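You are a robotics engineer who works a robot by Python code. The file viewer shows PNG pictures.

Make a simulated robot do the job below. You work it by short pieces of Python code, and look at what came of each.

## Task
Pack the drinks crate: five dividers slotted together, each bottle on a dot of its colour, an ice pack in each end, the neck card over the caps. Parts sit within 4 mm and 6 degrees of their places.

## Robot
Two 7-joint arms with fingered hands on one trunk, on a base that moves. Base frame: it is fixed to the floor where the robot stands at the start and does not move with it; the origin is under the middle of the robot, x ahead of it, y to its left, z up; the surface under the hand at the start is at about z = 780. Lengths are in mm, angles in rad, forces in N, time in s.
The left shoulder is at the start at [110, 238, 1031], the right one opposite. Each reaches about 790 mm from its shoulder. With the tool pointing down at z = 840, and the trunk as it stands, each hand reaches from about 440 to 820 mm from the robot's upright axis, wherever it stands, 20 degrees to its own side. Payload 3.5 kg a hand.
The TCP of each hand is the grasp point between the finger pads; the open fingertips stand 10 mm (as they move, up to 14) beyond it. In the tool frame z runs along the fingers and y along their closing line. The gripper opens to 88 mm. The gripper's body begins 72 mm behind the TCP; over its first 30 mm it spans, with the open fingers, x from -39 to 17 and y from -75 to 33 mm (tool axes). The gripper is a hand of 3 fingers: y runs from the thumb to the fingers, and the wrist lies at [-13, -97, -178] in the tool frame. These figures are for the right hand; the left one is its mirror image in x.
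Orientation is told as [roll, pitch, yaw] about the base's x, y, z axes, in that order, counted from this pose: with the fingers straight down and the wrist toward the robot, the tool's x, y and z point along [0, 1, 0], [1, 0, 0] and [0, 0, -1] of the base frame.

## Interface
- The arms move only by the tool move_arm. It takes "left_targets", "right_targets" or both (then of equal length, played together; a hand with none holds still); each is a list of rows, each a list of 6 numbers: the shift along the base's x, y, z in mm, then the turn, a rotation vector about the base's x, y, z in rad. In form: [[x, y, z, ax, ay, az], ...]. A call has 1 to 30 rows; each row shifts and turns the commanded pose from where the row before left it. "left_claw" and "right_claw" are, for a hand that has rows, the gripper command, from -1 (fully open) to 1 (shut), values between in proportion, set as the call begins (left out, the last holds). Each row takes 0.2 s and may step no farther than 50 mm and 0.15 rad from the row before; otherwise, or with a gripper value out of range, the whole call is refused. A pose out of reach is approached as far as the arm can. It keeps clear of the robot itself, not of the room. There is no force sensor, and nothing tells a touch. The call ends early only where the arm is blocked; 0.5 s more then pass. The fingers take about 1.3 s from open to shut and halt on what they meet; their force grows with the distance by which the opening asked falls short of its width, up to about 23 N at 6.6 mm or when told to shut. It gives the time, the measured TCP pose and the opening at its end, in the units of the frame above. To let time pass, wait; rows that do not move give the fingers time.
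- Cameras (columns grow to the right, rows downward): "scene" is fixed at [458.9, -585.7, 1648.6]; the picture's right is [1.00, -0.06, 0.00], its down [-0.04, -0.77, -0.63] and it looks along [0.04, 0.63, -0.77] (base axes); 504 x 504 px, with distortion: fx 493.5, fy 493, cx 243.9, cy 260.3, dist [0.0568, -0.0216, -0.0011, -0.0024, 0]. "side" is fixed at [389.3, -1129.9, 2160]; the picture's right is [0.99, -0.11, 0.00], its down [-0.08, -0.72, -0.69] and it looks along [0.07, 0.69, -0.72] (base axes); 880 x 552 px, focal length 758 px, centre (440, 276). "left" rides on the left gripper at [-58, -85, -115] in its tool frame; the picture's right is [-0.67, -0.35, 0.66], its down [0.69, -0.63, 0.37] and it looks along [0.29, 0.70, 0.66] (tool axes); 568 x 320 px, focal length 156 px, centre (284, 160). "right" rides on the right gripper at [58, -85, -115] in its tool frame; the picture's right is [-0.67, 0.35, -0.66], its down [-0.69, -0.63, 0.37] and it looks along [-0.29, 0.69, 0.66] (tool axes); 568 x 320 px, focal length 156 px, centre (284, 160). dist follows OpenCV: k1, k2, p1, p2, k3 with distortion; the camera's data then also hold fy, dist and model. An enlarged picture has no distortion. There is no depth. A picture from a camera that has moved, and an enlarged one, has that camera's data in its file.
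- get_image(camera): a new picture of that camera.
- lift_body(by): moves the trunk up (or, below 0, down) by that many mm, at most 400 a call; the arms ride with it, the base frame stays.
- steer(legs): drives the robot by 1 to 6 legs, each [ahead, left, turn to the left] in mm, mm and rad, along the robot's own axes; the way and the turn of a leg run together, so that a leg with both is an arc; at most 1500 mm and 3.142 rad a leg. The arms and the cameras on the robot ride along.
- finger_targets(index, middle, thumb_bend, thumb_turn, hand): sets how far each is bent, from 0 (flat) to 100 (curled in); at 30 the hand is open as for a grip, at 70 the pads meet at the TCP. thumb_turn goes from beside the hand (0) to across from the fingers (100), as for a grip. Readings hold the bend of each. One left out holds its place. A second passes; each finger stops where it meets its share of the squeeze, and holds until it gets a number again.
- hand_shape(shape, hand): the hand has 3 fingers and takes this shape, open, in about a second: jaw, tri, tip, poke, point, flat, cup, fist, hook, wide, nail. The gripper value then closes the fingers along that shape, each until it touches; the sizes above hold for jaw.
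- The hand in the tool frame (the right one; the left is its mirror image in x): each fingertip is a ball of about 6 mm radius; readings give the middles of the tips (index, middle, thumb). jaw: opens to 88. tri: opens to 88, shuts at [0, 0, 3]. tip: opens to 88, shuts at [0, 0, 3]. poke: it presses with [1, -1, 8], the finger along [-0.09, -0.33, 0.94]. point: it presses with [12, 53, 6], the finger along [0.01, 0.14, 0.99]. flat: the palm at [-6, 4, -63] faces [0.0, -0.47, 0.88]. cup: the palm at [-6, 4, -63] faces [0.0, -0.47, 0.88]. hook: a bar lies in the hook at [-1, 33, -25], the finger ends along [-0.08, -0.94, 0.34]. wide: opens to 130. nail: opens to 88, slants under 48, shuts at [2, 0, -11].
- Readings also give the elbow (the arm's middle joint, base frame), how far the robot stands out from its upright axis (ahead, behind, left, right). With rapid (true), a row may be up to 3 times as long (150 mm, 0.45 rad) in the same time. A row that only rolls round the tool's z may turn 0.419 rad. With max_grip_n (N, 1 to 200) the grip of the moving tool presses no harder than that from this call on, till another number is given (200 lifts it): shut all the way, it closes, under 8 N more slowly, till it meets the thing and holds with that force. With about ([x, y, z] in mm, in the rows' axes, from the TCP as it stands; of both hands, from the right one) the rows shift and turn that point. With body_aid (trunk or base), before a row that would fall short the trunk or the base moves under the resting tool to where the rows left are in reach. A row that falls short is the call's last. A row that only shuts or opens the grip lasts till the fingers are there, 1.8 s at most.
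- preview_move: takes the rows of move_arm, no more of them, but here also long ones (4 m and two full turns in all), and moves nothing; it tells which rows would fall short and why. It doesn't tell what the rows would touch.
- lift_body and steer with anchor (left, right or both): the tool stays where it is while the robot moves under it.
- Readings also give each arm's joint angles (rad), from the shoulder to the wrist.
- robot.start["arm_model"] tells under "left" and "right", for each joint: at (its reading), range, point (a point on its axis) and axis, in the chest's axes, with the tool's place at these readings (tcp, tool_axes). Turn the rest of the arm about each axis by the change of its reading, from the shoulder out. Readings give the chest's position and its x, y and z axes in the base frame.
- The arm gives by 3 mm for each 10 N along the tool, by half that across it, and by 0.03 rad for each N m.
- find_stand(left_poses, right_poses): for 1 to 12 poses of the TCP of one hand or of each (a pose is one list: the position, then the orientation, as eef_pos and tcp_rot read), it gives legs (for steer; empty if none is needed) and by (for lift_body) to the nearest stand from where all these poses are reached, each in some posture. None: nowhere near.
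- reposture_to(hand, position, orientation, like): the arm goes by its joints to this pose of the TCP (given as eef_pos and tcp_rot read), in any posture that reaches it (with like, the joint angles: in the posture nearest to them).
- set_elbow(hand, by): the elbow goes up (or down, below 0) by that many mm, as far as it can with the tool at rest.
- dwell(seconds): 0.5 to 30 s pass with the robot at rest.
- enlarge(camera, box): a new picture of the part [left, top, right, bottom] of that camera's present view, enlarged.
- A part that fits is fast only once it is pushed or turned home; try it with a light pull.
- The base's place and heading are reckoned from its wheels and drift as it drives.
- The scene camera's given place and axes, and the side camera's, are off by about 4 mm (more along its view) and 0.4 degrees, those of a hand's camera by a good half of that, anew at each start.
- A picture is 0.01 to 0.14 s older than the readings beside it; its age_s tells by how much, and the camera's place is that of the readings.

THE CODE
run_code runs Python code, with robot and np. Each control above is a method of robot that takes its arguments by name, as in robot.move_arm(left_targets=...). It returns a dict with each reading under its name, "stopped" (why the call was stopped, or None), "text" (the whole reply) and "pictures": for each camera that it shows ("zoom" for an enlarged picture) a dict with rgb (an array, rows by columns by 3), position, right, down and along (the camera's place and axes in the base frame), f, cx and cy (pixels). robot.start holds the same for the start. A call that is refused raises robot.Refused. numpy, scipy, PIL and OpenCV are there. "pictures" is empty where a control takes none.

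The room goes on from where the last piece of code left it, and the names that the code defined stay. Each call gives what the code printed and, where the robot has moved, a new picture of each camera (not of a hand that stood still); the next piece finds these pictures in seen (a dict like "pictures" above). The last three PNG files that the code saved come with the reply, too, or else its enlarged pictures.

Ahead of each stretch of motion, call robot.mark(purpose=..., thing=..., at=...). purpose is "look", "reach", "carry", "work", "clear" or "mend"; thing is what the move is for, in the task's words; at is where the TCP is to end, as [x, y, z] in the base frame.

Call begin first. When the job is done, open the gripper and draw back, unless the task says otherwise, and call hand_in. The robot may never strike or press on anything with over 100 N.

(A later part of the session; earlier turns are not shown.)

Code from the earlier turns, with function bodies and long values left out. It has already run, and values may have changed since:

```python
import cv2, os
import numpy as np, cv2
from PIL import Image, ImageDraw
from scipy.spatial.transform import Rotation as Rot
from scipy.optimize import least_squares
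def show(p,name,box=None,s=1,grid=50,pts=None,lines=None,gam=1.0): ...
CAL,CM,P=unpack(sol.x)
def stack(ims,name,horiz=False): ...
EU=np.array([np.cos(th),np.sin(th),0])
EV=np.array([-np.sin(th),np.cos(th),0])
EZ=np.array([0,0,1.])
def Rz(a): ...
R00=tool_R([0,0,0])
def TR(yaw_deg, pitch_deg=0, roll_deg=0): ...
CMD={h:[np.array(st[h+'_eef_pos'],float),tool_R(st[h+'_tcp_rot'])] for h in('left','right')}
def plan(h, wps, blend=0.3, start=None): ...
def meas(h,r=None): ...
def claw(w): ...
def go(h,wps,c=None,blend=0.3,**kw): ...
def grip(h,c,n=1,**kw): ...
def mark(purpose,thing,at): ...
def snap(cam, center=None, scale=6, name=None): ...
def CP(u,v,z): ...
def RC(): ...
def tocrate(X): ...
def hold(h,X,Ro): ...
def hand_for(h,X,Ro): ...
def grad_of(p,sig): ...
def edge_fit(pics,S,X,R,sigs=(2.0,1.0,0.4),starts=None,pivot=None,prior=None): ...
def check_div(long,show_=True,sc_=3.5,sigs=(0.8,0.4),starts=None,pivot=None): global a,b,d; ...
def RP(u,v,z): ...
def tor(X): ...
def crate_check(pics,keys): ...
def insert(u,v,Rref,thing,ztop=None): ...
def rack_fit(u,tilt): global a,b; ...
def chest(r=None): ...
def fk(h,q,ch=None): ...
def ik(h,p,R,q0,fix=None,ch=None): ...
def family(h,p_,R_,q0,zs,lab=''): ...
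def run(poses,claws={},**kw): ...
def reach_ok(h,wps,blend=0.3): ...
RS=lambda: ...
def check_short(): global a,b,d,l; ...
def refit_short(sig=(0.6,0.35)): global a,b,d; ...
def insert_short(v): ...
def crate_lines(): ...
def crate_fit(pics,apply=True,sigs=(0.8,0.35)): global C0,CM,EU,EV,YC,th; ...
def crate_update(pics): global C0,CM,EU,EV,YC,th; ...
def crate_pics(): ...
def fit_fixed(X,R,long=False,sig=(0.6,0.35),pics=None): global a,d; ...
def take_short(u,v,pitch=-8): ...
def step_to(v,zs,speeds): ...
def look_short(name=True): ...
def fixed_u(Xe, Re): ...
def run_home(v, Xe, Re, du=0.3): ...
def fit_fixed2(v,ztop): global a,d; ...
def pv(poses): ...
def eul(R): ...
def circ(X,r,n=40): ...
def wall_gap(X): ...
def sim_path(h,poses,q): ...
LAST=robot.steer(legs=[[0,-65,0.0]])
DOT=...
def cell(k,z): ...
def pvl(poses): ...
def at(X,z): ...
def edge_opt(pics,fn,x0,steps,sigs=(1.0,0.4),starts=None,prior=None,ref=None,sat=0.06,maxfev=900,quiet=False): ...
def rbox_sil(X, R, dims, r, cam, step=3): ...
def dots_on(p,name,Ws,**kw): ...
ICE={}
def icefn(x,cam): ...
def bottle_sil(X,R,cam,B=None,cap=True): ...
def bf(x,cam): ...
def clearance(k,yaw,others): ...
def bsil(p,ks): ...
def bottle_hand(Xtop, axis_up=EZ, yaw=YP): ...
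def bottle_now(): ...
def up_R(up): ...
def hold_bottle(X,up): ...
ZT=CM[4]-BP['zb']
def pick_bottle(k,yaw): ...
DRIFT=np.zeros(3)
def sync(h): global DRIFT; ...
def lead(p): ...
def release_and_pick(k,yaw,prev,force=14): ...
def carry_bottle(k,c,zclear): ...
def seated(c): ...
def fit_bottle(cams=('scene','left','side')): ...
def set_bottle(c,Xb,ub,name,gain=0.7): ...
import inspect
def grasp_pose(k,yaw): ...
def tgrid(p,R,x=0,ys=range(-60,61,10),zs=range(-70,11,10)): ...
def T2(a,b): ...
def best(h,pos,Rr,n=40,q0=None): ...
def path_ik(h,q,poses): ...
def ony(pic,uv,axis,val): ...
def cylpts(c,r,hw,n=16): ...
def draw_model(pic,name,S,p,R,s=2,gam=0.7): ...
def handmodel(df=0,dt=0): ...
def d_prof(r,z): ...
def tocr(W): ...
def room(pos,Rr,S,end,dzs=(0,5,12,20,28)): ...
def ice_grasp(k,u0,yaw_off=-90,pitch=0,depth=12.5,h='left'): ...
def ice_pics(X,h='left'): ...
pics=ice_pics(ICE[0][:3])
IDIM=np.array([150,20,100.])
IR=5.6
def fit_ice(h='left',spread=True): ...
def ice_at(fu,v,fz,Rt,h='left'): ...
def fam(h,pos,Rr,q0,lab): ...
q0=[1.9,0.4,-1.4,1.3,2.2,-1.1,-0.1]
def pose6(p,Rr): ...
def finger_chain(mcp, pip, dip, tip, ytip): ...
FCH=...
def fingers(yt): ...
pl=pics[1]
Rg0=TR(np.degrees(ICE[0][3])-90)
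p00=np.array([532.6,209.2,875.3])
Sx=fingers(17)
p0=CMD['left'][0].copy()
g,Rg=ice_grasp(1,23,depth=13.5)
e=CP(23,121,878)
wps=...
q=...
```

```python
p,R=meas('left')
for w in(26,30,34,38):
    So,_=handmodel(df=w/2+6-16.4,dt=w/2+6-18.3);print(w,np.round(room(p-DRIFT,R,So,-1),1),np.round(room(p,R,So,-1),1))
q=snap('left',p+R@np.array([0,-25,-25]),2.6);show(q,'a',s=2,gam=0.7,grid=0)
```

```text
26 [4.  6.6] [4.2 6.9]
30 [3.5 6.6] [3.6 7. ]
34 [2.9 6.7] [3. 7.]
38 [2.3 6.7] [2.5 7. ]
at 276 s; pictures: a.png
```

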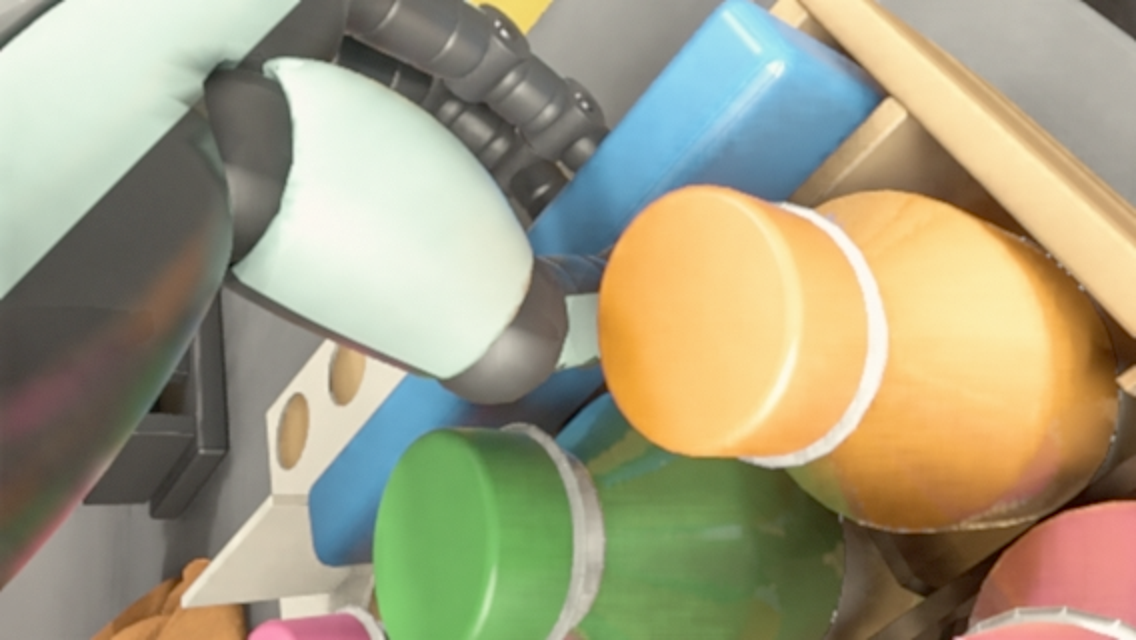

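```python
p0=CMD['left'][0].copy()
mark('clear','ice pack',p0+EZ*55)
grip('left',claw(28));sync('left');p0=CMD['left'][0].copy()
x=ICE[1];Rg=TR(np.degrees(x[3])-90,0,-5)
g=x[:3]+Rz(x[3])[:,0]*19-EZ*13-Rg@np.array([0.7,4.5,2.5]);ga=g+lead(g)
wps=[(p0+EZ*20,None,70),(p0+EZ*58,None,130),(ga+EZ*55,Rg,240),(ga+EZ*22,None,120),(ga,None,70)]
assert reach_ok('left',wps)
mark('reach','ice pack',g)
r=go('left',wps,claw(42));sync('left')
print(meas('left')[0]-g,r['left_joint angles'],'elbow gap',round(wall_gap(r['left_elbow'])),r['left_fingertips'])
pics=ice_pics(ICE[1][:3])
dots_on(pics[1],'b',[icefn(ICE[1],pics[1]['position'])],s=1.8,grid=0,gam=0.8)
q=snap('scene',CP(0,-40,880),3.2)
dots_on(q,'a',[rbox_sil(CP(0,-121,888.8),RC(),IDIM,IR,q['position'])]+[bottle_sil(cell((i,0),ZT),np.eye(3),q['position']) for i in range(3)],s=1.8,grid=0,gam=0.8,lines=crate_lines())
```

```text
left t 277.5 stopped None pos [ 454.8 -156.5  877.2] err [-0.15 -0.6  -0.8 ] rot err deg [-0.26 -0.07  0.14] open 27.2 elbow [429.4, 227.1, 1015.9]
left t 282.0 stopped None pos [585.3 260.3 873. ] err [-0.53  0.09 -0.14] rot err deg [ 0.22 -0.05  0.01] open 41.2 elbow [343.9, 421.7, 1026.4]
[-0.55  0.24 -0.67] [1.431, 1.143, -0.918, 1.185, 2.754, -1.967, -0.667] elbow gap 189 [[-5.4, 27.3, 4.6], [9.0, 26.8, 2.3], [-0.1, -27.8, 1.9]]
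at 282 s; pictures: scene, left, side, b.png, a.png
```

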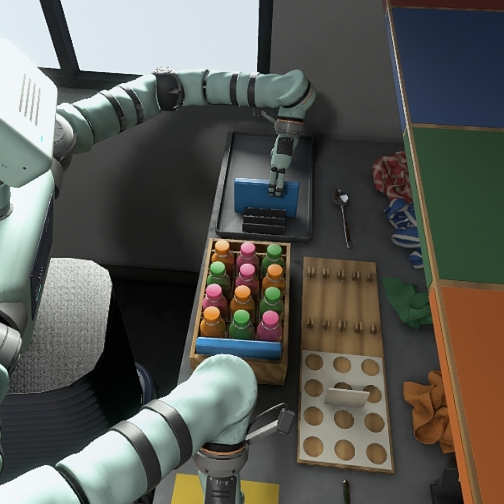

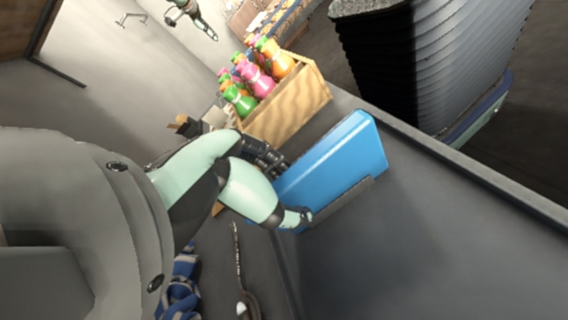

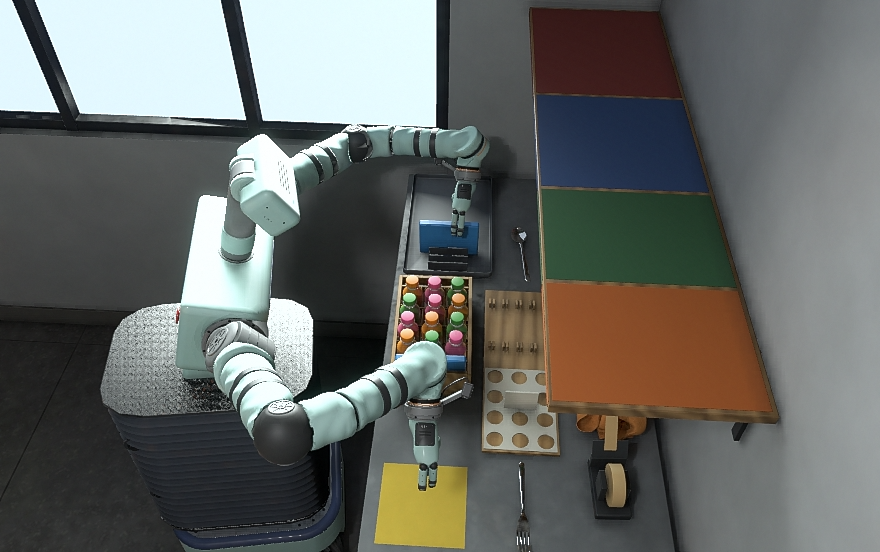

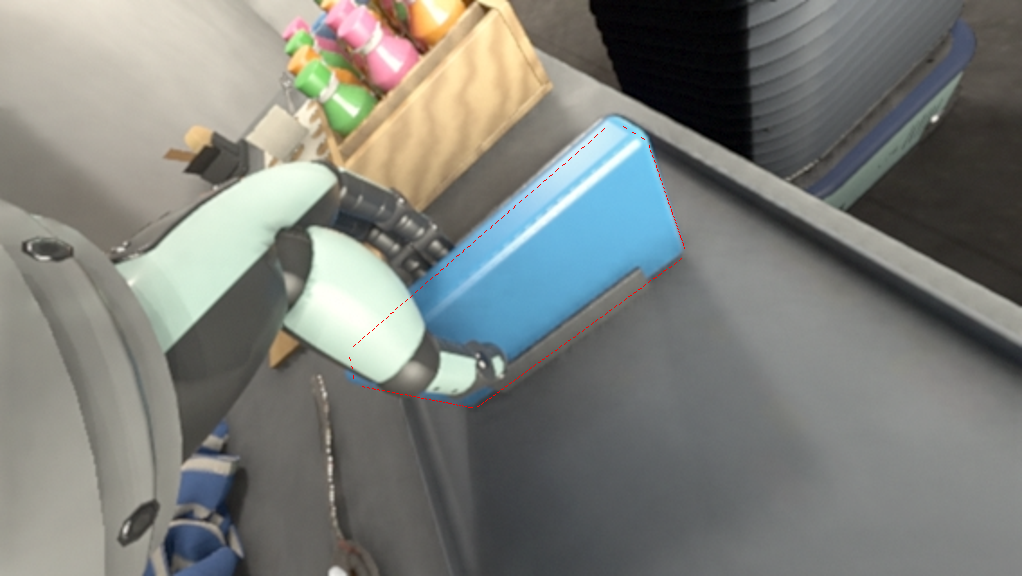

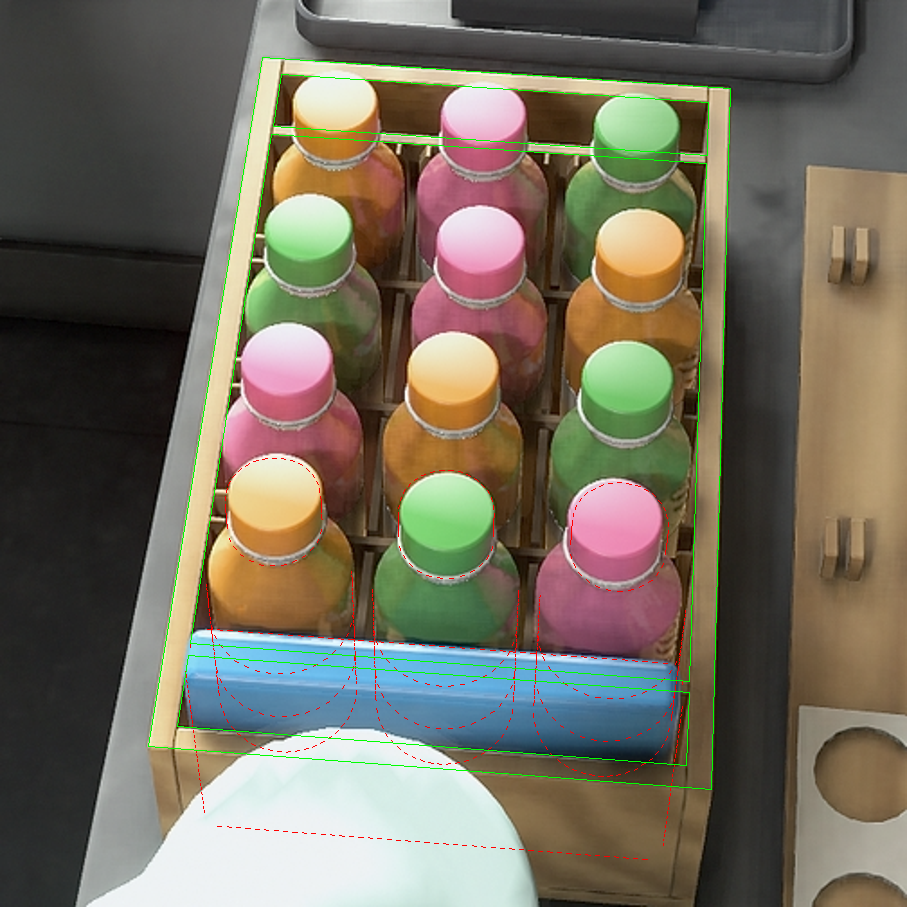

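```python
def cap_sil(X,cam):
    c=cam-X;a0=np.arctan2(c[1],c[0]);W=[];T=[]
    a=a0+np.linspace(np.pi/2,3*np.pi/2,24);r=14.0
    W.append(X+np.c_[r*np.cos(a),r*np.sin(a),np.full(24,-0.55)]);T.append(np.c_[-np.sin(a),np.cos(a),0*a])
    for s in(-1,1):
        z=np.linspace(-3,-15,8);W.append(X+np.c_[np.full(8,14.6*np.cos(a0+s*np.pi/2)),np.full(8,14.6*np.sin(a0+s*np.pi/2)),z]);T.append(np.tile(EZ,(8,1)))
    a=a0+np.linspace(-1.2,1.2,16);W.append(X+np.c_[14.6*np.cos(a),14.6*np.sin(a),np.full(16,-17.)]);T.append(np.c_[-np.sin(a),np.cos(a),0*a])
    return np.vstack(W),np.vstack(T)
def fit_caps():
    C={};A=[snap('scene',CP(0,v,900),5.5) for v in(-53,53)]
    for c in DOT:
        q=A[c[1]//2];X0=cell(c,ZT)
        x,s=edge_opt([q],lambda x,cam:cap_sil(X0+EU*x[0]+EV*x[1],cam),[0,0],[1,1],sigs=(1.0,0.35),starts=[[a,b] for a in(-2,0,2) for b in(-2,0,2)],ref=X0,sat=0.05,quiet=True)
        C[c]=x
    for j in(3,2,1,0):print([C[(i,j)].round(1).tolist() for i in range(3)])
    print('mean',np.mean(list(C.values()),0))
    for k in(0,1):dots_on(A[k],'t%d'%k,[cap_sil(cell(c,ZT)+EU*C[c][0]+EV*C[c][1],A[k]['position']) for c in C if c[1]//2==k],s=1.4,grid=0,gam=0.9)
    stack([Image.open('t0.png'),Image.open('t1.png')],'b',True);os.remove('t0.png');os.remove('t1.png')
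    return C
CAPS=fit_caps()
r=grip('left',1.0);print(r['left_fingertips']);sync('left')
hold('left',ICE[1][:3]+DRIFT*[1,1,0]*0,Rz(ICE[1][3]))
g=CMD['left'][0].copy()
ph,Rh=hand_for('left',CP(0,122,880+100),RC());ph=ph+lead(ph)*[1,1,0]*0
wps=[(g+EZ*8,None,50),(g+EZ*40,None,110),(at(g,ph[2]-15)-EV*8,None,130),(at(g,ph[2]+3)-EV*50,None,130),(ph,Rh,130)]
assert reach_ok('left',wps)
mark('carry','ice pack',ph-EZ*91)
r=go('left',wps,blend=0.4);print(r['left_fingertips'],r['left_joint angles'])
Xi,Ri=fit_ice()
p,R=meas('left');print([Ri.T@(p+R@np.array(t)-Xi) for t in r['left_fingertips']])
```

```text
[[1.6, 4.1], [-0.6, 2.6], [-1.3, 2.0]]
[[-1.2, 1.2], [2.8, -0.9], [1.5, 1.7]]
[[-1.7, -0.4], [-2.4, -0.5], [-0.0, 0.6]]
[[0.7, 2.5], [0.7, -0.1], [-1.4, 2.2]]
mean [-0.11  1.25]
left t 283.7 stopped None pos [585.2 260.5 873.1] err [-0.1  0.2  0.1] rot err deg [0. 0. 0.] open 16.6 elbow [343.9, 421.7, 1026.4]
[[-4.3, 18.2, 2.6], [9.5, 17.8, 3.7], [-0.1, -12.2, 3.2]]
left t 286.9 stopped None pos [532.4  82.2 968.9] err [-0.37 -1.33 -0.08] rot err deg [-0.07 -0.11 -0.36] open 17.1 elbow [387.3, 365.2, 1039.4]
[[-4.4, 16.5, 2.4], [10.3, 16.5, 2.4], [0.3, -9.8, 2.4]] [1.59, 0.955, -0.785, 1.55, 2.606, -1.85, -0.098]
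score [-1.793, -1.793] [ -0.59   0.29  -0.91   0.37 -12.41   2.14]
pack top [ -0.85 120.96 978.97] foot [ 11.72 121.29 879.77] turn in crate axes [ 0.13 -7.23  0.87] change [-0.59  0.29 -0.91] [ 0.21 -7.11  1.23]
[array([ 11.98, -12.19, -13.74]), array([ 26.35, -12.5 , -16.82]), array([ 17.14,  14.01, -14.75])]
at 287 s; pictures: scene, left, side, b.png, a.png
```

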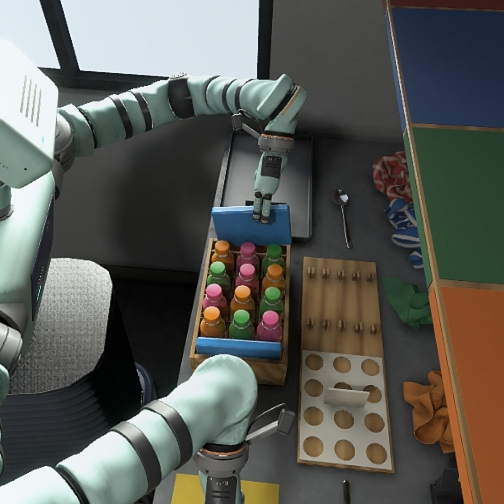

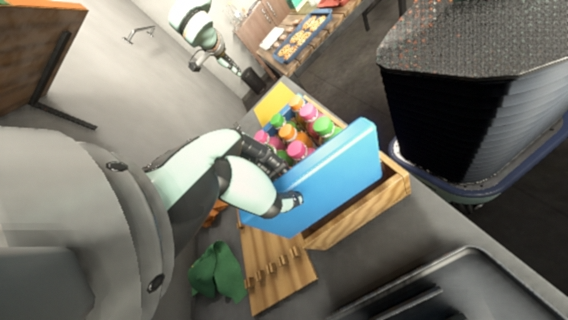

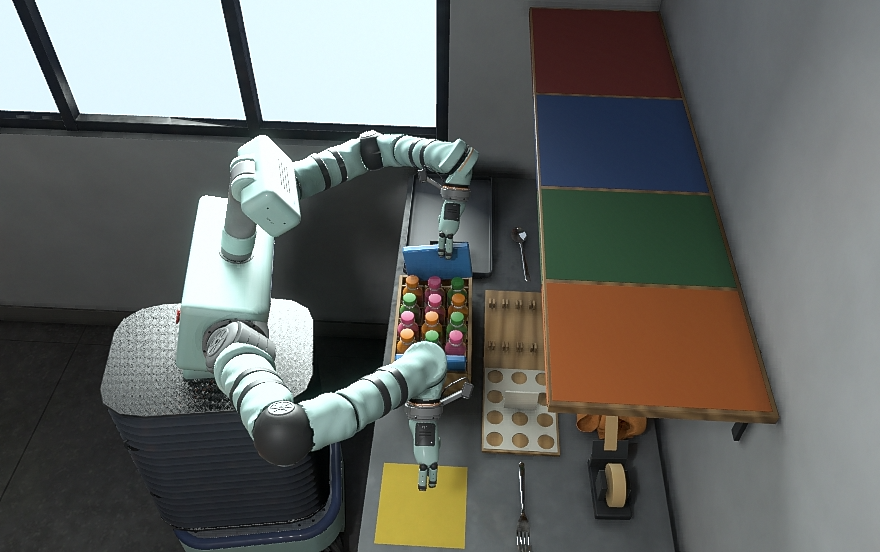

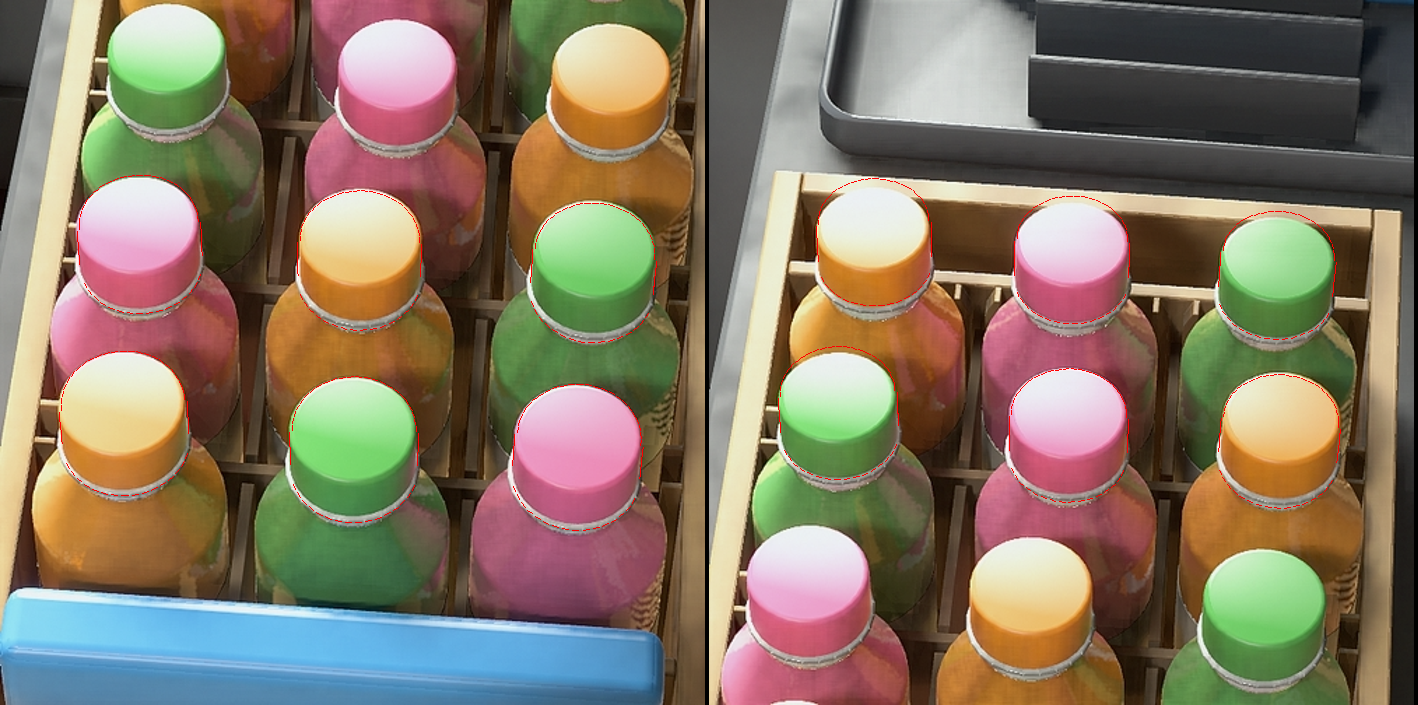

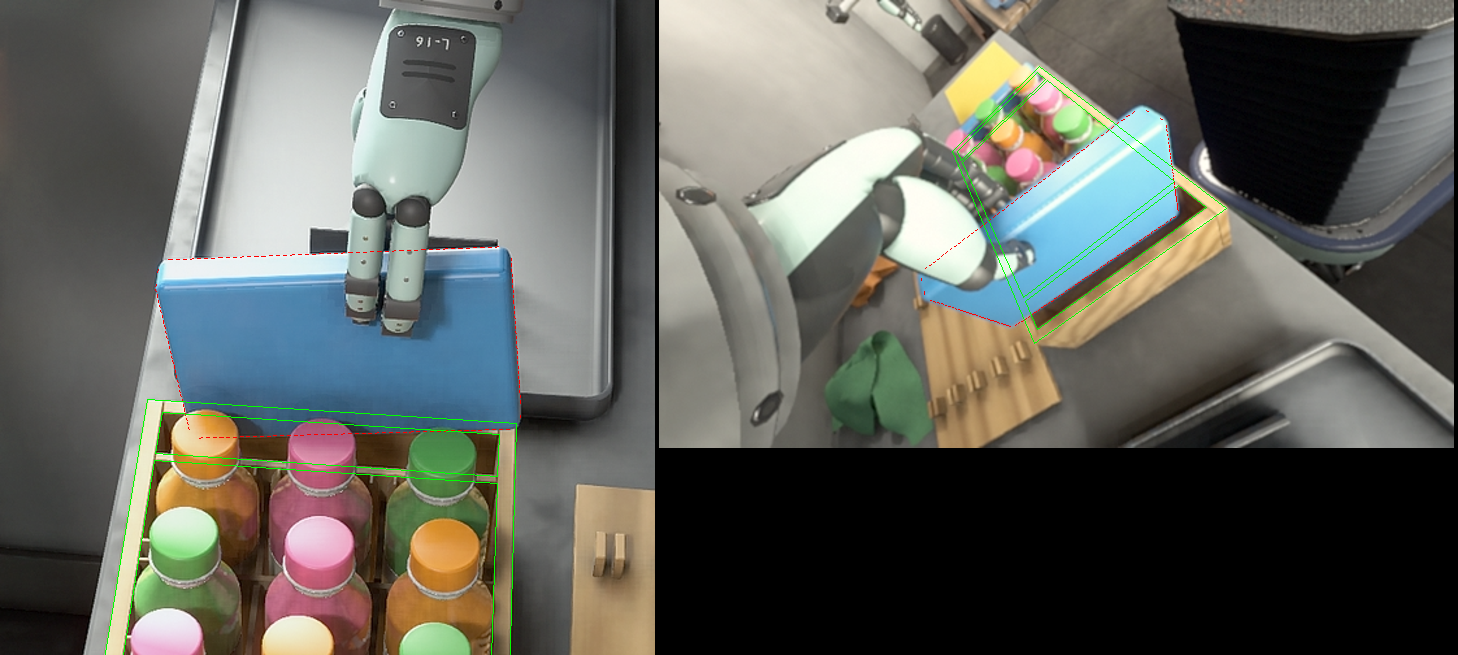

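```python
sync('left');hold('left',Xi,Ri)
tv=np.degrees(Rot.from_matrix(RC().T@Ri).as_rotvec())
Rt=RC()@Rot.from_euler('y',tv[1],degrees=True).as_matrix()
p1,R1=ice_at(1.7,121.2,877.5,Rt);p2,_=ice_at(1.7,121.2,846,Rt)
m=np.array([1.5,3.3,2.4]);Re=TR(-98.14,-11.5,-4)
pe=CP(20.3,121.8,874.3)-Re@m
wps=[(p1,R1,28),(p2,None,55),(pe+EZ*26,Re,50),(pe+EZ*7,None,45),(pe,None,22)]
Sx=fingers(16.5)
for pos,Rr in plan('left',wps,0.25): print(tocrate(pos+Rr@m).round(1),np.round(room(pos,Rr,Sx,1,(0,))[0],1))
assert reach_ok('left',wps)
mark('carry','ice pack',pe)
r=go('left',wps,blend=0.25);p,R=meas('left');print(r['left_fingertips'],tocrate(p+R@m),room(p,R,Sx,1,(0,)))
q=snap('scene',CP(10,100,890),5)
dots_on(q,'a',[rbox_sil(CP(0,121,888.8),RC(),IDIM,IR,q['position'])]+[cap_sil(cell((i,3),ZT),q['position']) for i in range(3)],s=1.8,grid=0,gam=0.8,lines=crate_lines())
q=snap('left',CP(0,110,880),1.6)
dots_on(q,'b',[rbox_sil(CP(0,121,888.8),RC(),IDIM,IR,q['position'])],s=2,grid=0,gam=0.8,lines=crate_lines())
```

```text
[ 16.6 122.1 965.9] 50.3
[ 11.4 122.1 964.4] 48.6
[  8.9 122.1 957.7] 42.1
[  8.9 122.1 946.6] 31.8
[  9.1 122.1 935.6] 22.1
[ 11.3 122.  925.7] 14.8
[ 14.6 121.9 916.3] 10.4
[ 17.9 121.8 907. ] 7.6
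[ 20.1 121.8 897.7] 4.0
[ 20.3 121.8 888.6] 3.8
[ 20.3 121.8 880.8] 3.1
[ 20.3 121.8 876.1] 2.4
[ 20.3 121.8 874.3] 1.8
left t 289.7 stopped None pos [535.6  81.9 887.6] err [ 1.87 -0.18 11.51] rot err deg [-0.5  -0.15  0.61] open 18.3 elbow [359.2, 386.4, 963.8]
[[-5.2, 18.5, 3.1], [9.1, 18.0, 2.5], [2.0, -8.6, 1.2]] [ 22.22 121.89 885.85] (np.float64(4.733416893080773), np.float64(18.49532712980283))
at 290 s; pictures: scene, left, side, a.png, b.png
```

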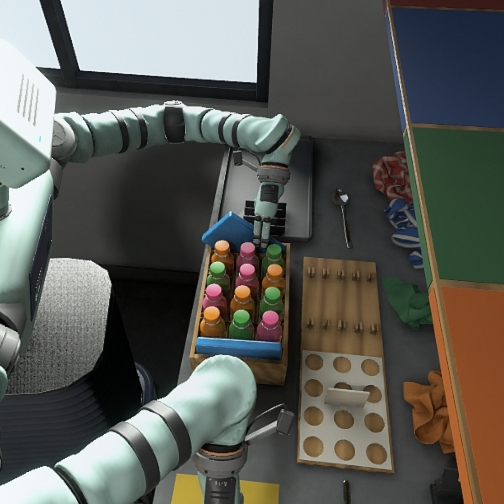

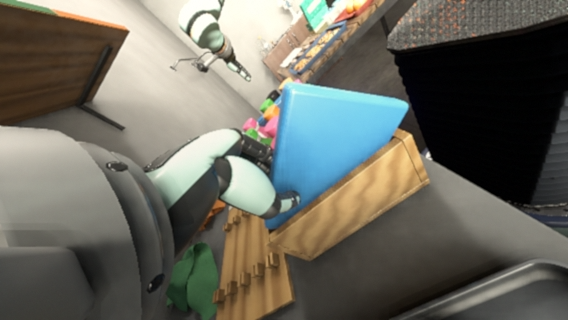

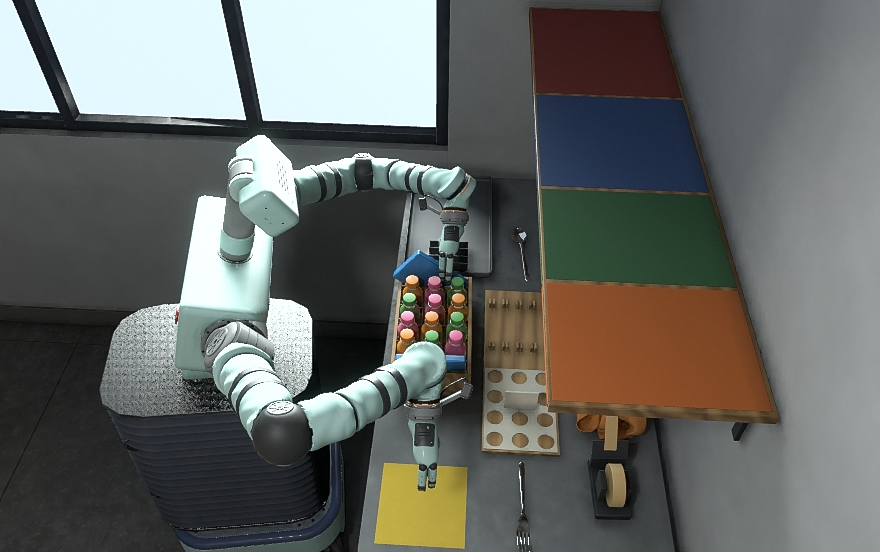

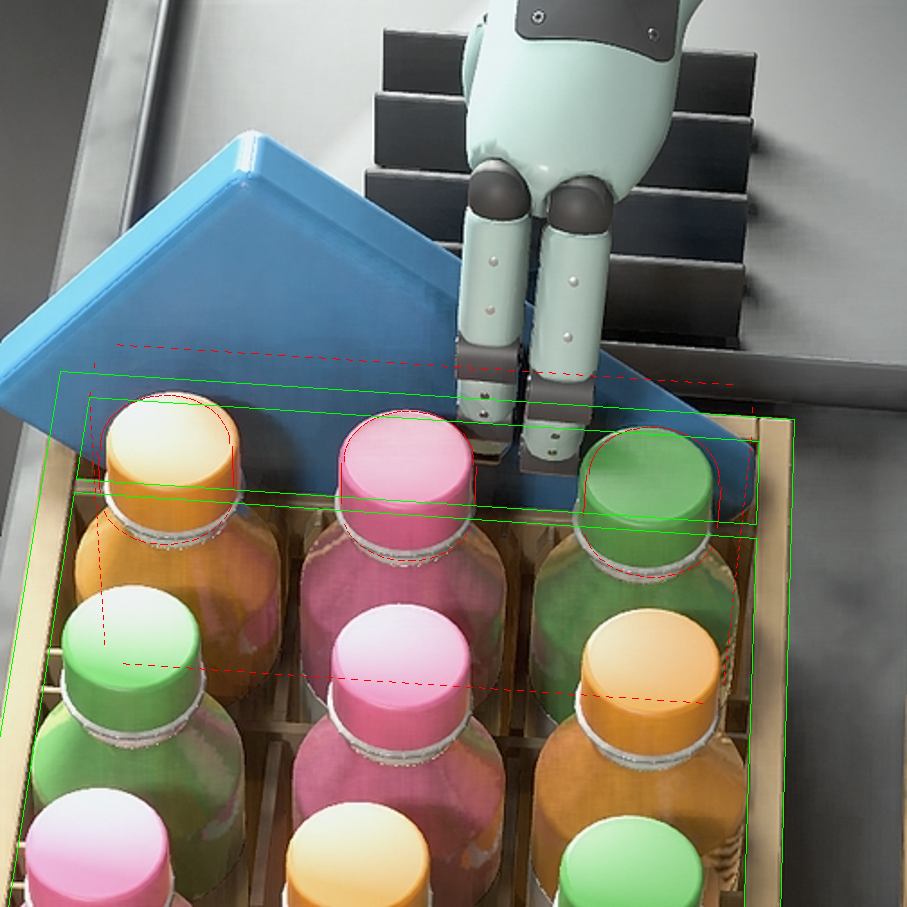

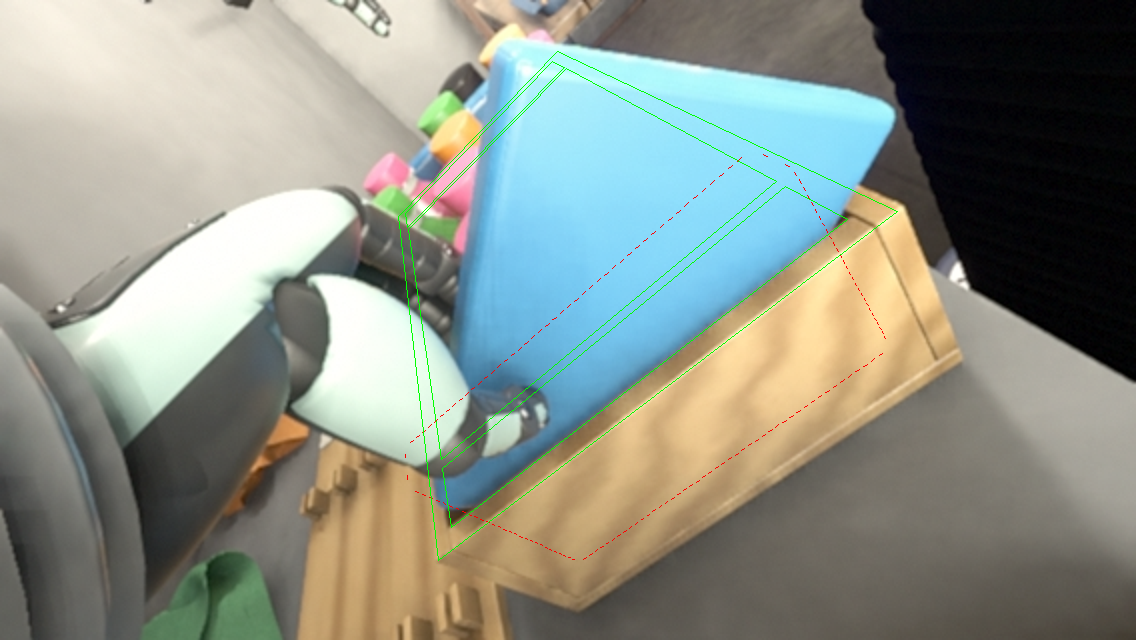

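```python
p,R=meas('left')
Rt=RC()@Rot.from_euler('y',40,degrees=True).as_matrix()
Xg=p+R@m-Rt@np.array([19,0,-15]);hold('left',Xg,Rt)
def fit_ice2(X,Ro,span=(-8,-4,0,4,8),h='left',zc=None):
    c=X-Ro[:,2]*30;pics=[snap('scene',c,3.5),snap(h,c,1.2),snap('side',c,5)]
    def pose(x): return X+x[:3],Rot.from_rotvec(Ro@x[3:6]).as_matrix()@Ro
    def fn(x,cam):
        W,T=rbox_sil(*pose(x),IDIM,IR,cam,2)
        k=W[:,2]>(zc if zc is not None else 0)
        return W[k],T[k]
    starts=[[a*Ro[0,0]+b*Ro[0,2],a*Ro[1,0]+b*Ro[1,2],a*Ro[2,0]+b*Ro[2,2],0,t,0] for t in span for a in(-6,-3,0,3,6) for b in(-6,-3,0,3,6)]
    x,sc_=edge_opt(pics,fn,np.zeros(6),[1,1,1,.01,.01,.01],sigs=(1.8,0.5),starts=starts,ref=c,sat=0.08,prior=[5,3,5,2,10,2])
    Xx,Rr=pose(x)
    for p_,nm in zip(pics[:2],'ab'):
        dots_on(p_,'t'+nm,[rbox_sil(Xx,Rr,IDIM,IR,p_['position'])],s=1.3 if nm=='a' else 1.4,lines=crate_lines(),gam=0.8,grid=0)
    stack([Image.open('ta.png'),Image.open('tb.png')],'a',True);os.remove('ta.png');os.remove('tb.png')
    print('pack top',tocrate(Xx),'foot',tocrate(Xx-Rr[:,2]*100),'turn',np.degrees(Rot.from_matrix(RC().T@Rr).as_rotvec()))
    for nm,a,b in(('near foot',-69.4,-94.4),('far foot',69.4,-94.4),('far top',69.4,-5.6)):print(nm,'corner centre',tocrate(Xx+Rr@[a,0,b]))
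    p,R=meas(h);print('tips',[(Rr.T@(p+R@np.array(t)-Xx)).round(1) for t in LAST[h+'_fingertips']])
    return Xx,Rr
Xi,Ri=fit_ice2(Xg,Rt,zc=868)
```

```text
score [-1.738, -1.562] [ 2.27 -1.96  5.86 -0.24 -3.4  -2.41]
pack top [ 19.84 120.28 915.41] foot [-41.8  119.99 836.66] turn [-0.61 38.05 -1.27]
near foot corner centre [-92.98 121.68 883.83]
far foot corner centre [ 16.29 118.34 798.31]
far top corner centre [ 71.02 118.59 868.24]
tips [array([ 13.4, -13. , -23.6]), array([ 25. , -12.2, -15.1]), array([ 20.9,  14.1, -22.5])]
at 290 s; pictures: a.png
```

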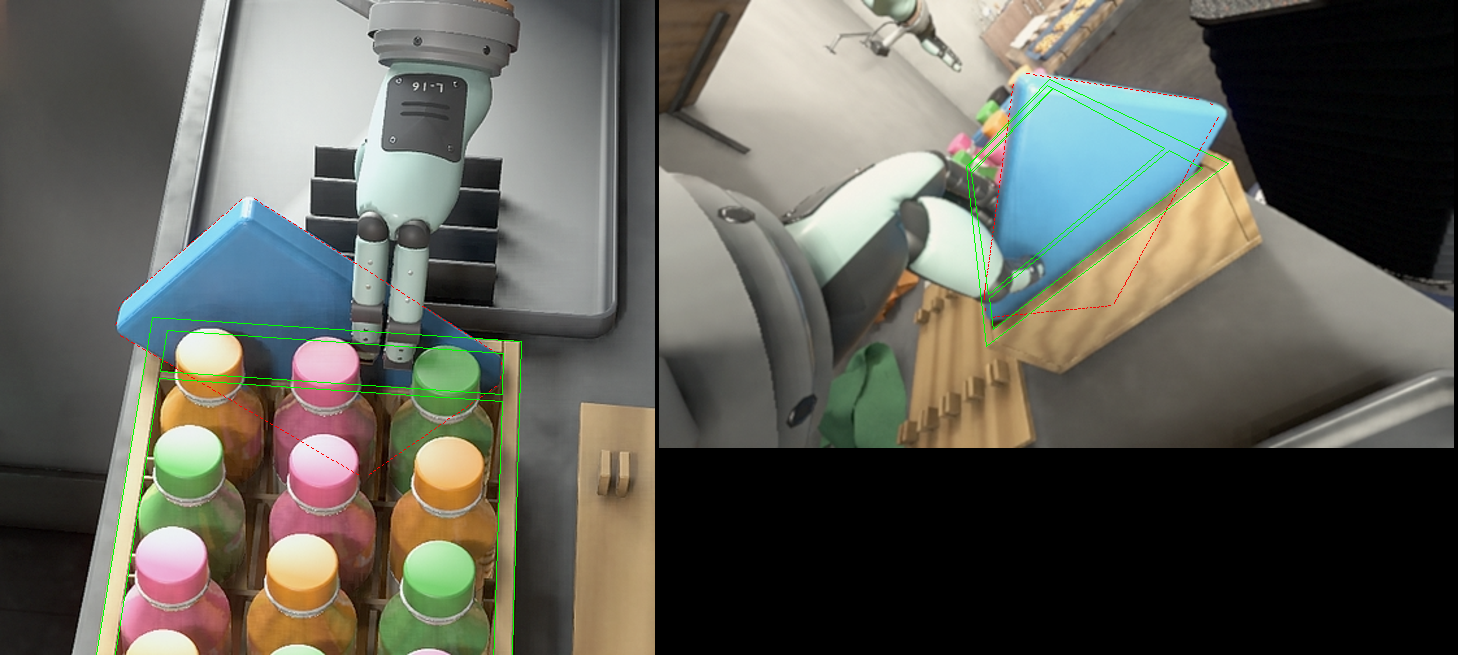

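```python
m=np.array([2,4.8,2.0])
def Gp(u,v,z,pi,ro): 
    Rr=TR(-98.14,pi,ro);return CP(u,v,z)-Rr@m,Rr
wps=[Gp(22.5,121.9,886,-11.5,-4)+(30,),Gp(25.5,121.6,902.6,-10,-1)+(40,),Gp(28.6,121.3,917.3,-5,4)+(40,),Gp(30.3,121.2,926,-2,8)+(30,)]
Sx=fingers(18)
print([round(room(pos,Rr,Sx,1,(0,))[0],1) for pos,Rr in plan('left',wps,0.25)])
assert reach_ok('left',wps)
mark('mend','ice pack',wps[-1][0])
r=go('left',wps,blend=0.25);p,R=meas('left');print(r['left_fingertips'],tocrate(p+R@m))
Rt=RC()@Rot.from_euler('y',8,degrees=True).as_matrix()
Xi,Ri=fit_ice2(p+R@m-Rt@np.array([20,0,-19]),Rt,span=(-20,-15,-10,-5,0,5,10,15,20,25,30),zc=868)
```

```text
[np.float64(1.9), np.float64(3.7), np.float64(4.6), np.float64(4.4), np.float64(4.9), np.float64(8.9), np.float64(13.0), np.float64(15.9), np.float64(17.1)]
left t 292.4 stopped None pos [543.2  82.1 927.4] err [ 0.42  0.79 -0.13] rot err deg [-0.53 -0.01  0.22] open 16.0 elbow [366.2, 387.6, 996.7]
[[-4.7, 16.5, 2.5], [8.8, 16.1, 3.4], [0.8, -10.1, 1.8]] [ 30.62 122.04 925.91]
score [-1.626, -1.625] [ 5.25 -2.12  1.6   2.12 14.58 -0.3 ]
pack top [ 18.96 120.68 949.11] foot [ -9.19 122.82 853.17] turn [ 1.2  16.35 -0.25]
near foot corner centre [-74.2  122.8  878.09]
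far foot corner centre [ 58.98 122.6  839.01]
far top corner centre [ 83.98 120.71 924.19]
tips [array([ 11.7, -10.9, -21.5]), array([ 24.4, -10.3, -16.7]), array([ 16.6,  15.8, -20.3])]
at 292 s; pictures: scene, left, side, a.png
```

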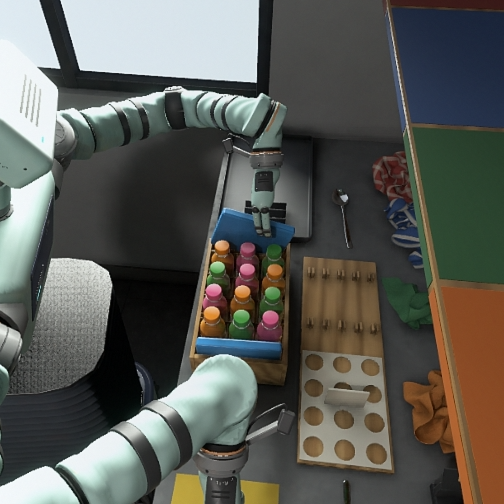

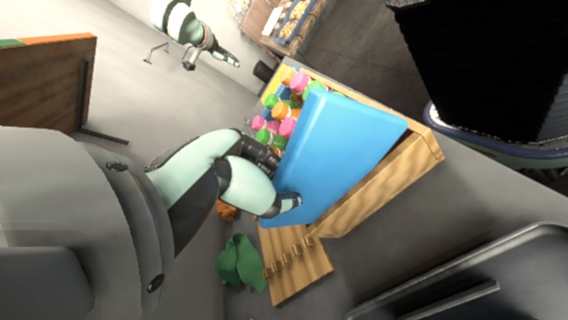

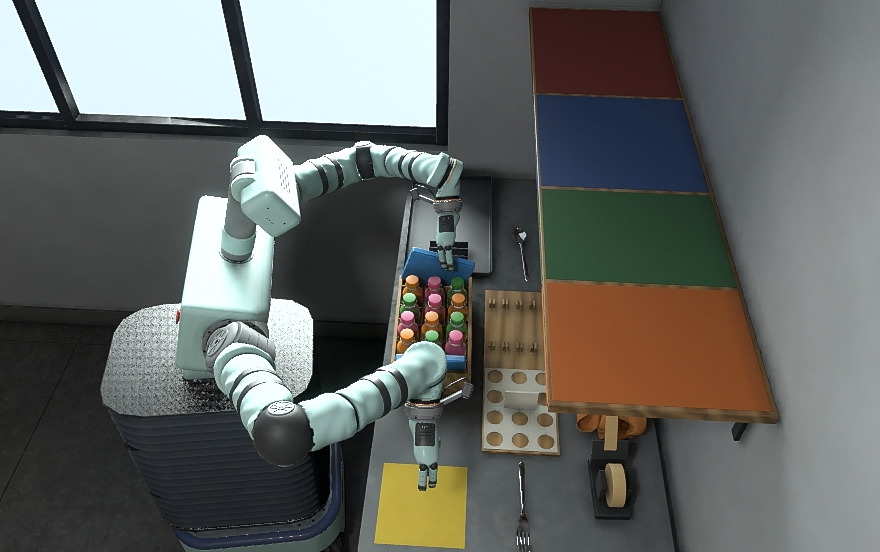

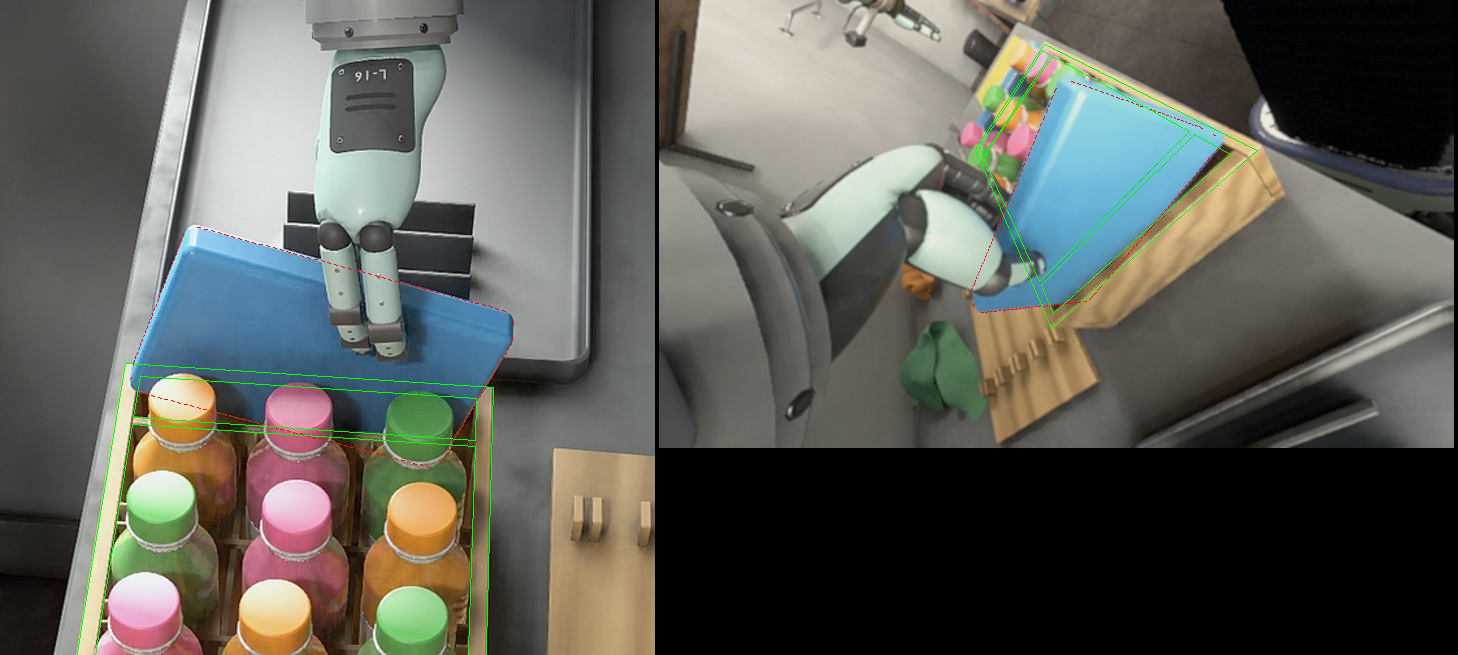

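```python
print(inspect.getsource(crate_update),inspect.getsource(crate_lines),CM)
q=snap('left',CP(-40,128,866),3.0);QL=q
dots_on(q,'a',[rbox_sil(Xi,Ri,IDIM,IR,q['position'])],s=2.2,grid=0,gam=0.7,lines=crate_lines())
q=snap('left',CP(40,128,866),3.0);QL2=q
dots_on(q,'b',[rbox_sil(Xi,Ri,IDIM,IR,q['position'])],s=2.2,grid=0,gam=0.6,lines=crate_lines())
print(tocrate(q['position']))
```

```text
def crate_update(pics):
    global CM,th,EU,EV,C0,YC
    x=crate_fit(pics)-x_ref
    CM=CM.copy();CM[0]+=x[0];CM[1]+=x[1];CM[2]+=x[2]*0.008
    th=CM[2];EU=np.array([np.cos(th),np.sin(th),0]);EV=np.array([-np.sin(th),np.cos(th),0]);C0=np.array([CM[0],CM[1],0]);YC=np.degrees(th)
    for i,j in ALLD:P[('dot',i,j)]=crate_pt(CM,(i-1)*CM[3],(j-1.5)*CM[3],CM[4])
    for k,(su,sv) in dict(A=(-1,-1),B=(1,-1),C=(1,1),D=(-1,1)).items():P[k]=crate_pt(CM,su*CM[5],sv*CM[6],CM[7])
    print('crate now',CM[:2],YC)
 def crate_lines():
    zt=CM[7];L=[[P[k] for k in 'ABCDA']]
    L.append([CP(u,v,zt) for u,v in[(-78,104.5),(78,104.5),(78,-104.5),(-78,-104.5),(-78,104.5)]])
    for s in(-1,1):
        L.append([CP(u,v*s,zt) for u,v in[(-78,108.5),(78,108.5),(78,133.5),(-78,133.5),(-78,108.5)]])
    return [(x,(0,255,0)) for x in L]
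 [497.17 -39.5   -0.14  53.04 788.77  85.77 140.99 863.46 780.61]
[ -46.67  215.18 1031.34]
at 292 s; pictures: a.png, b.png
```

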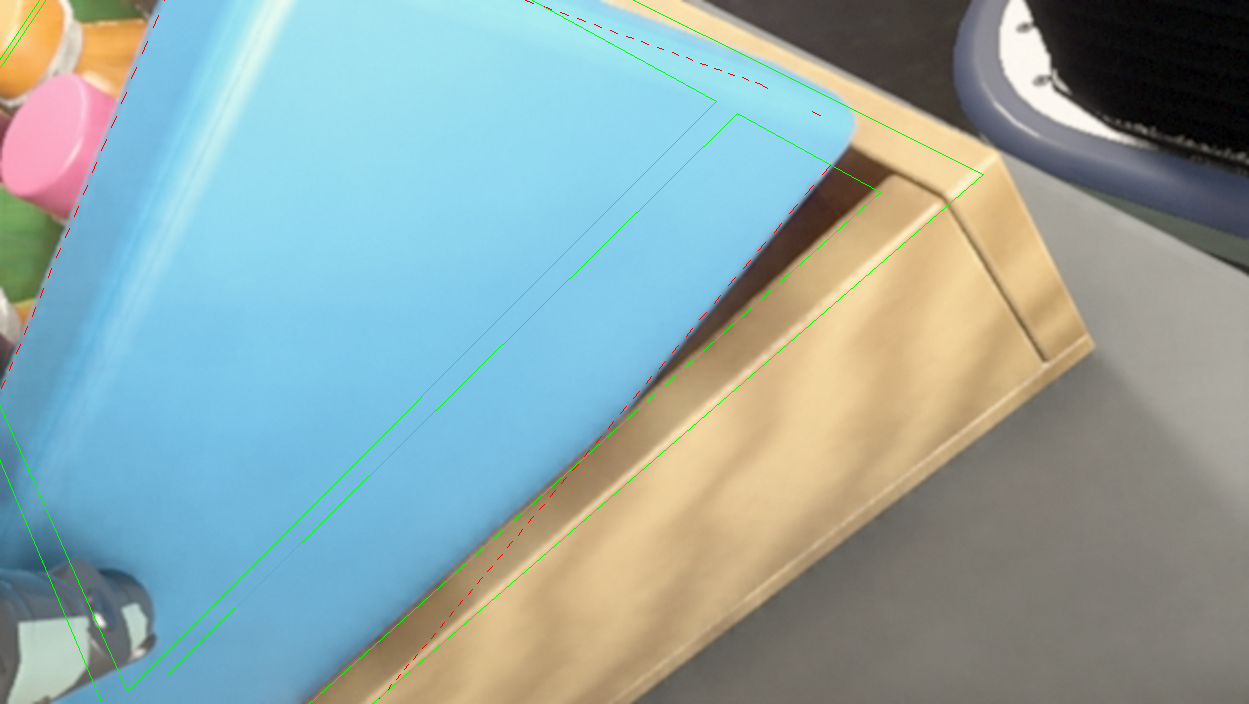

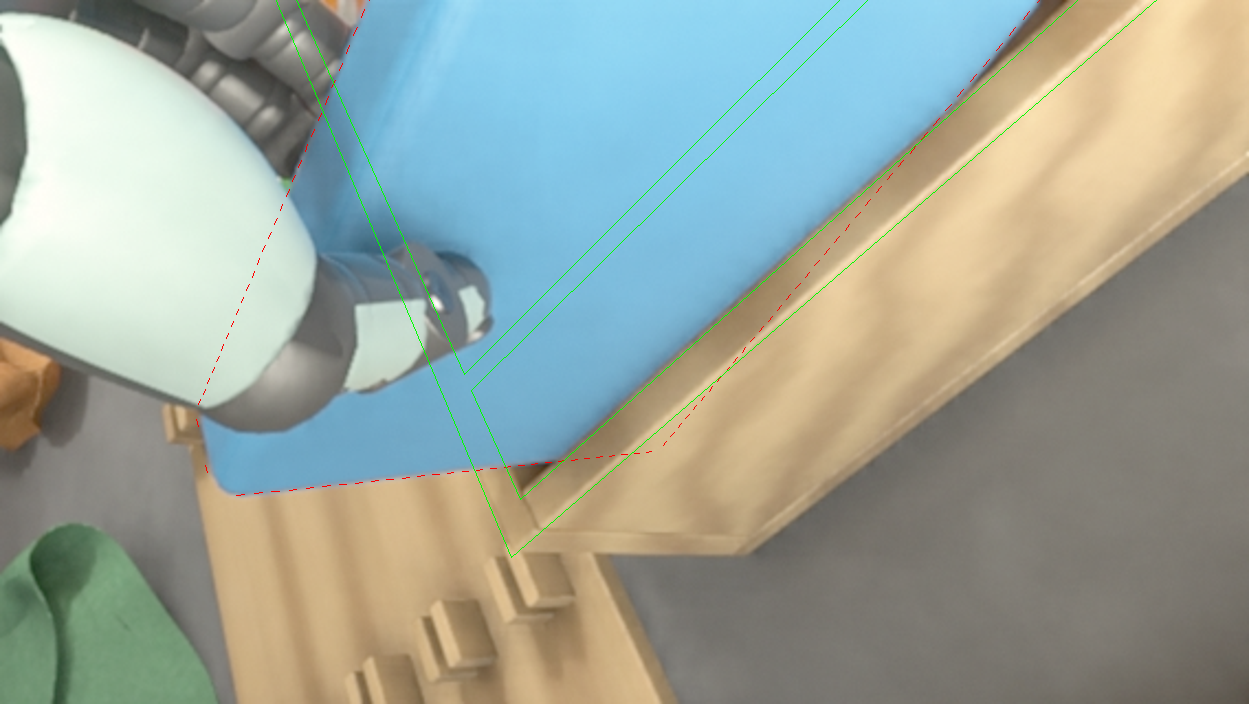

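```python
sync('left');p,R=meas('left');G=p+R@m
dR=Rot.from_rotvec(-EV*np.radians(10)).as_matrix()@Rot.from_rotvec(-EU*np.radians(2.0)).as_matrix()
dR1=Rot.from_rotvec(-EU*np.radians(2.0)).as_matrix()
G1=G-EV*0.4;G2=G-EV*0.4-EU*2.0
wps=[(G1-dR1@R@m,dR1@R,8),(G2-dR@R@m,dR@R,5)]
print(np.degrees(Rot.from_matrix(RC().T@dR@Ri).as_rotvec()),len(plan('left',wps,0.2)))
assert reach_ok('left',wps)
mark('mend','ice pack',wps[-1][0])
r=go('left',wps,blend=0.2);p,R=meas('left');print(r['left_fingertips'],tocrate(p+R@m))
Rt=RC()@Rot.from_euler('y',8,degrees=True).as_matrix()
Xi,Ri=fit_ice2(p+R@m+EU*1.5-Rt@np.array([20,0,-19]),Rt,span=(-20,-15,-10,-5,0,5,10,15),zc=868)
q=snap('left',CP(-40,128,866),3.0);dots_on(q,'b',[rbox_sil(Xi,Ri,IDIM,IR,q['position'])],s=2,grid=0,gam=0.7,lines=crate_lines())
```

```text
[-0.73  6.35 -0.6 ] 4
left t 293.5 stopped None pos [540.8  83.5 927. ] err [-0.18  1.44  0.19] rot err deg [0.4  0.17 0.09] open 16.0 elbow [348.2, 406.3, 979.2]
[[-4.6, 15.7, 3.3], [8.8, 16.1, 3.4], [2.2, -10.0, 2.3]] [ 28.25 123.04 926.06]
score [-1.775, -1.765] [ 1.4  -0.7  -0.75  0.54  0.56  1.21]
pack top [ 14.07 122.55 946.91] foot [ -0.41 123.08 847.96] turn [0.36 8.32 0.67]
near foot corner centre [-68.26 122.21 863.55]
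far foot corner centre [ 69.07 123.89 843.46]
far top corner centre [ 81.93 123.42 931.32]
tips [array([ 11.4, -10.8, -21.8]), array([ 23.4, -11.1, -16. ]), array([ 17.8,  14.9, -19.9])]
at 294 s; pictures: scene, left, side, a.png, b.png
```

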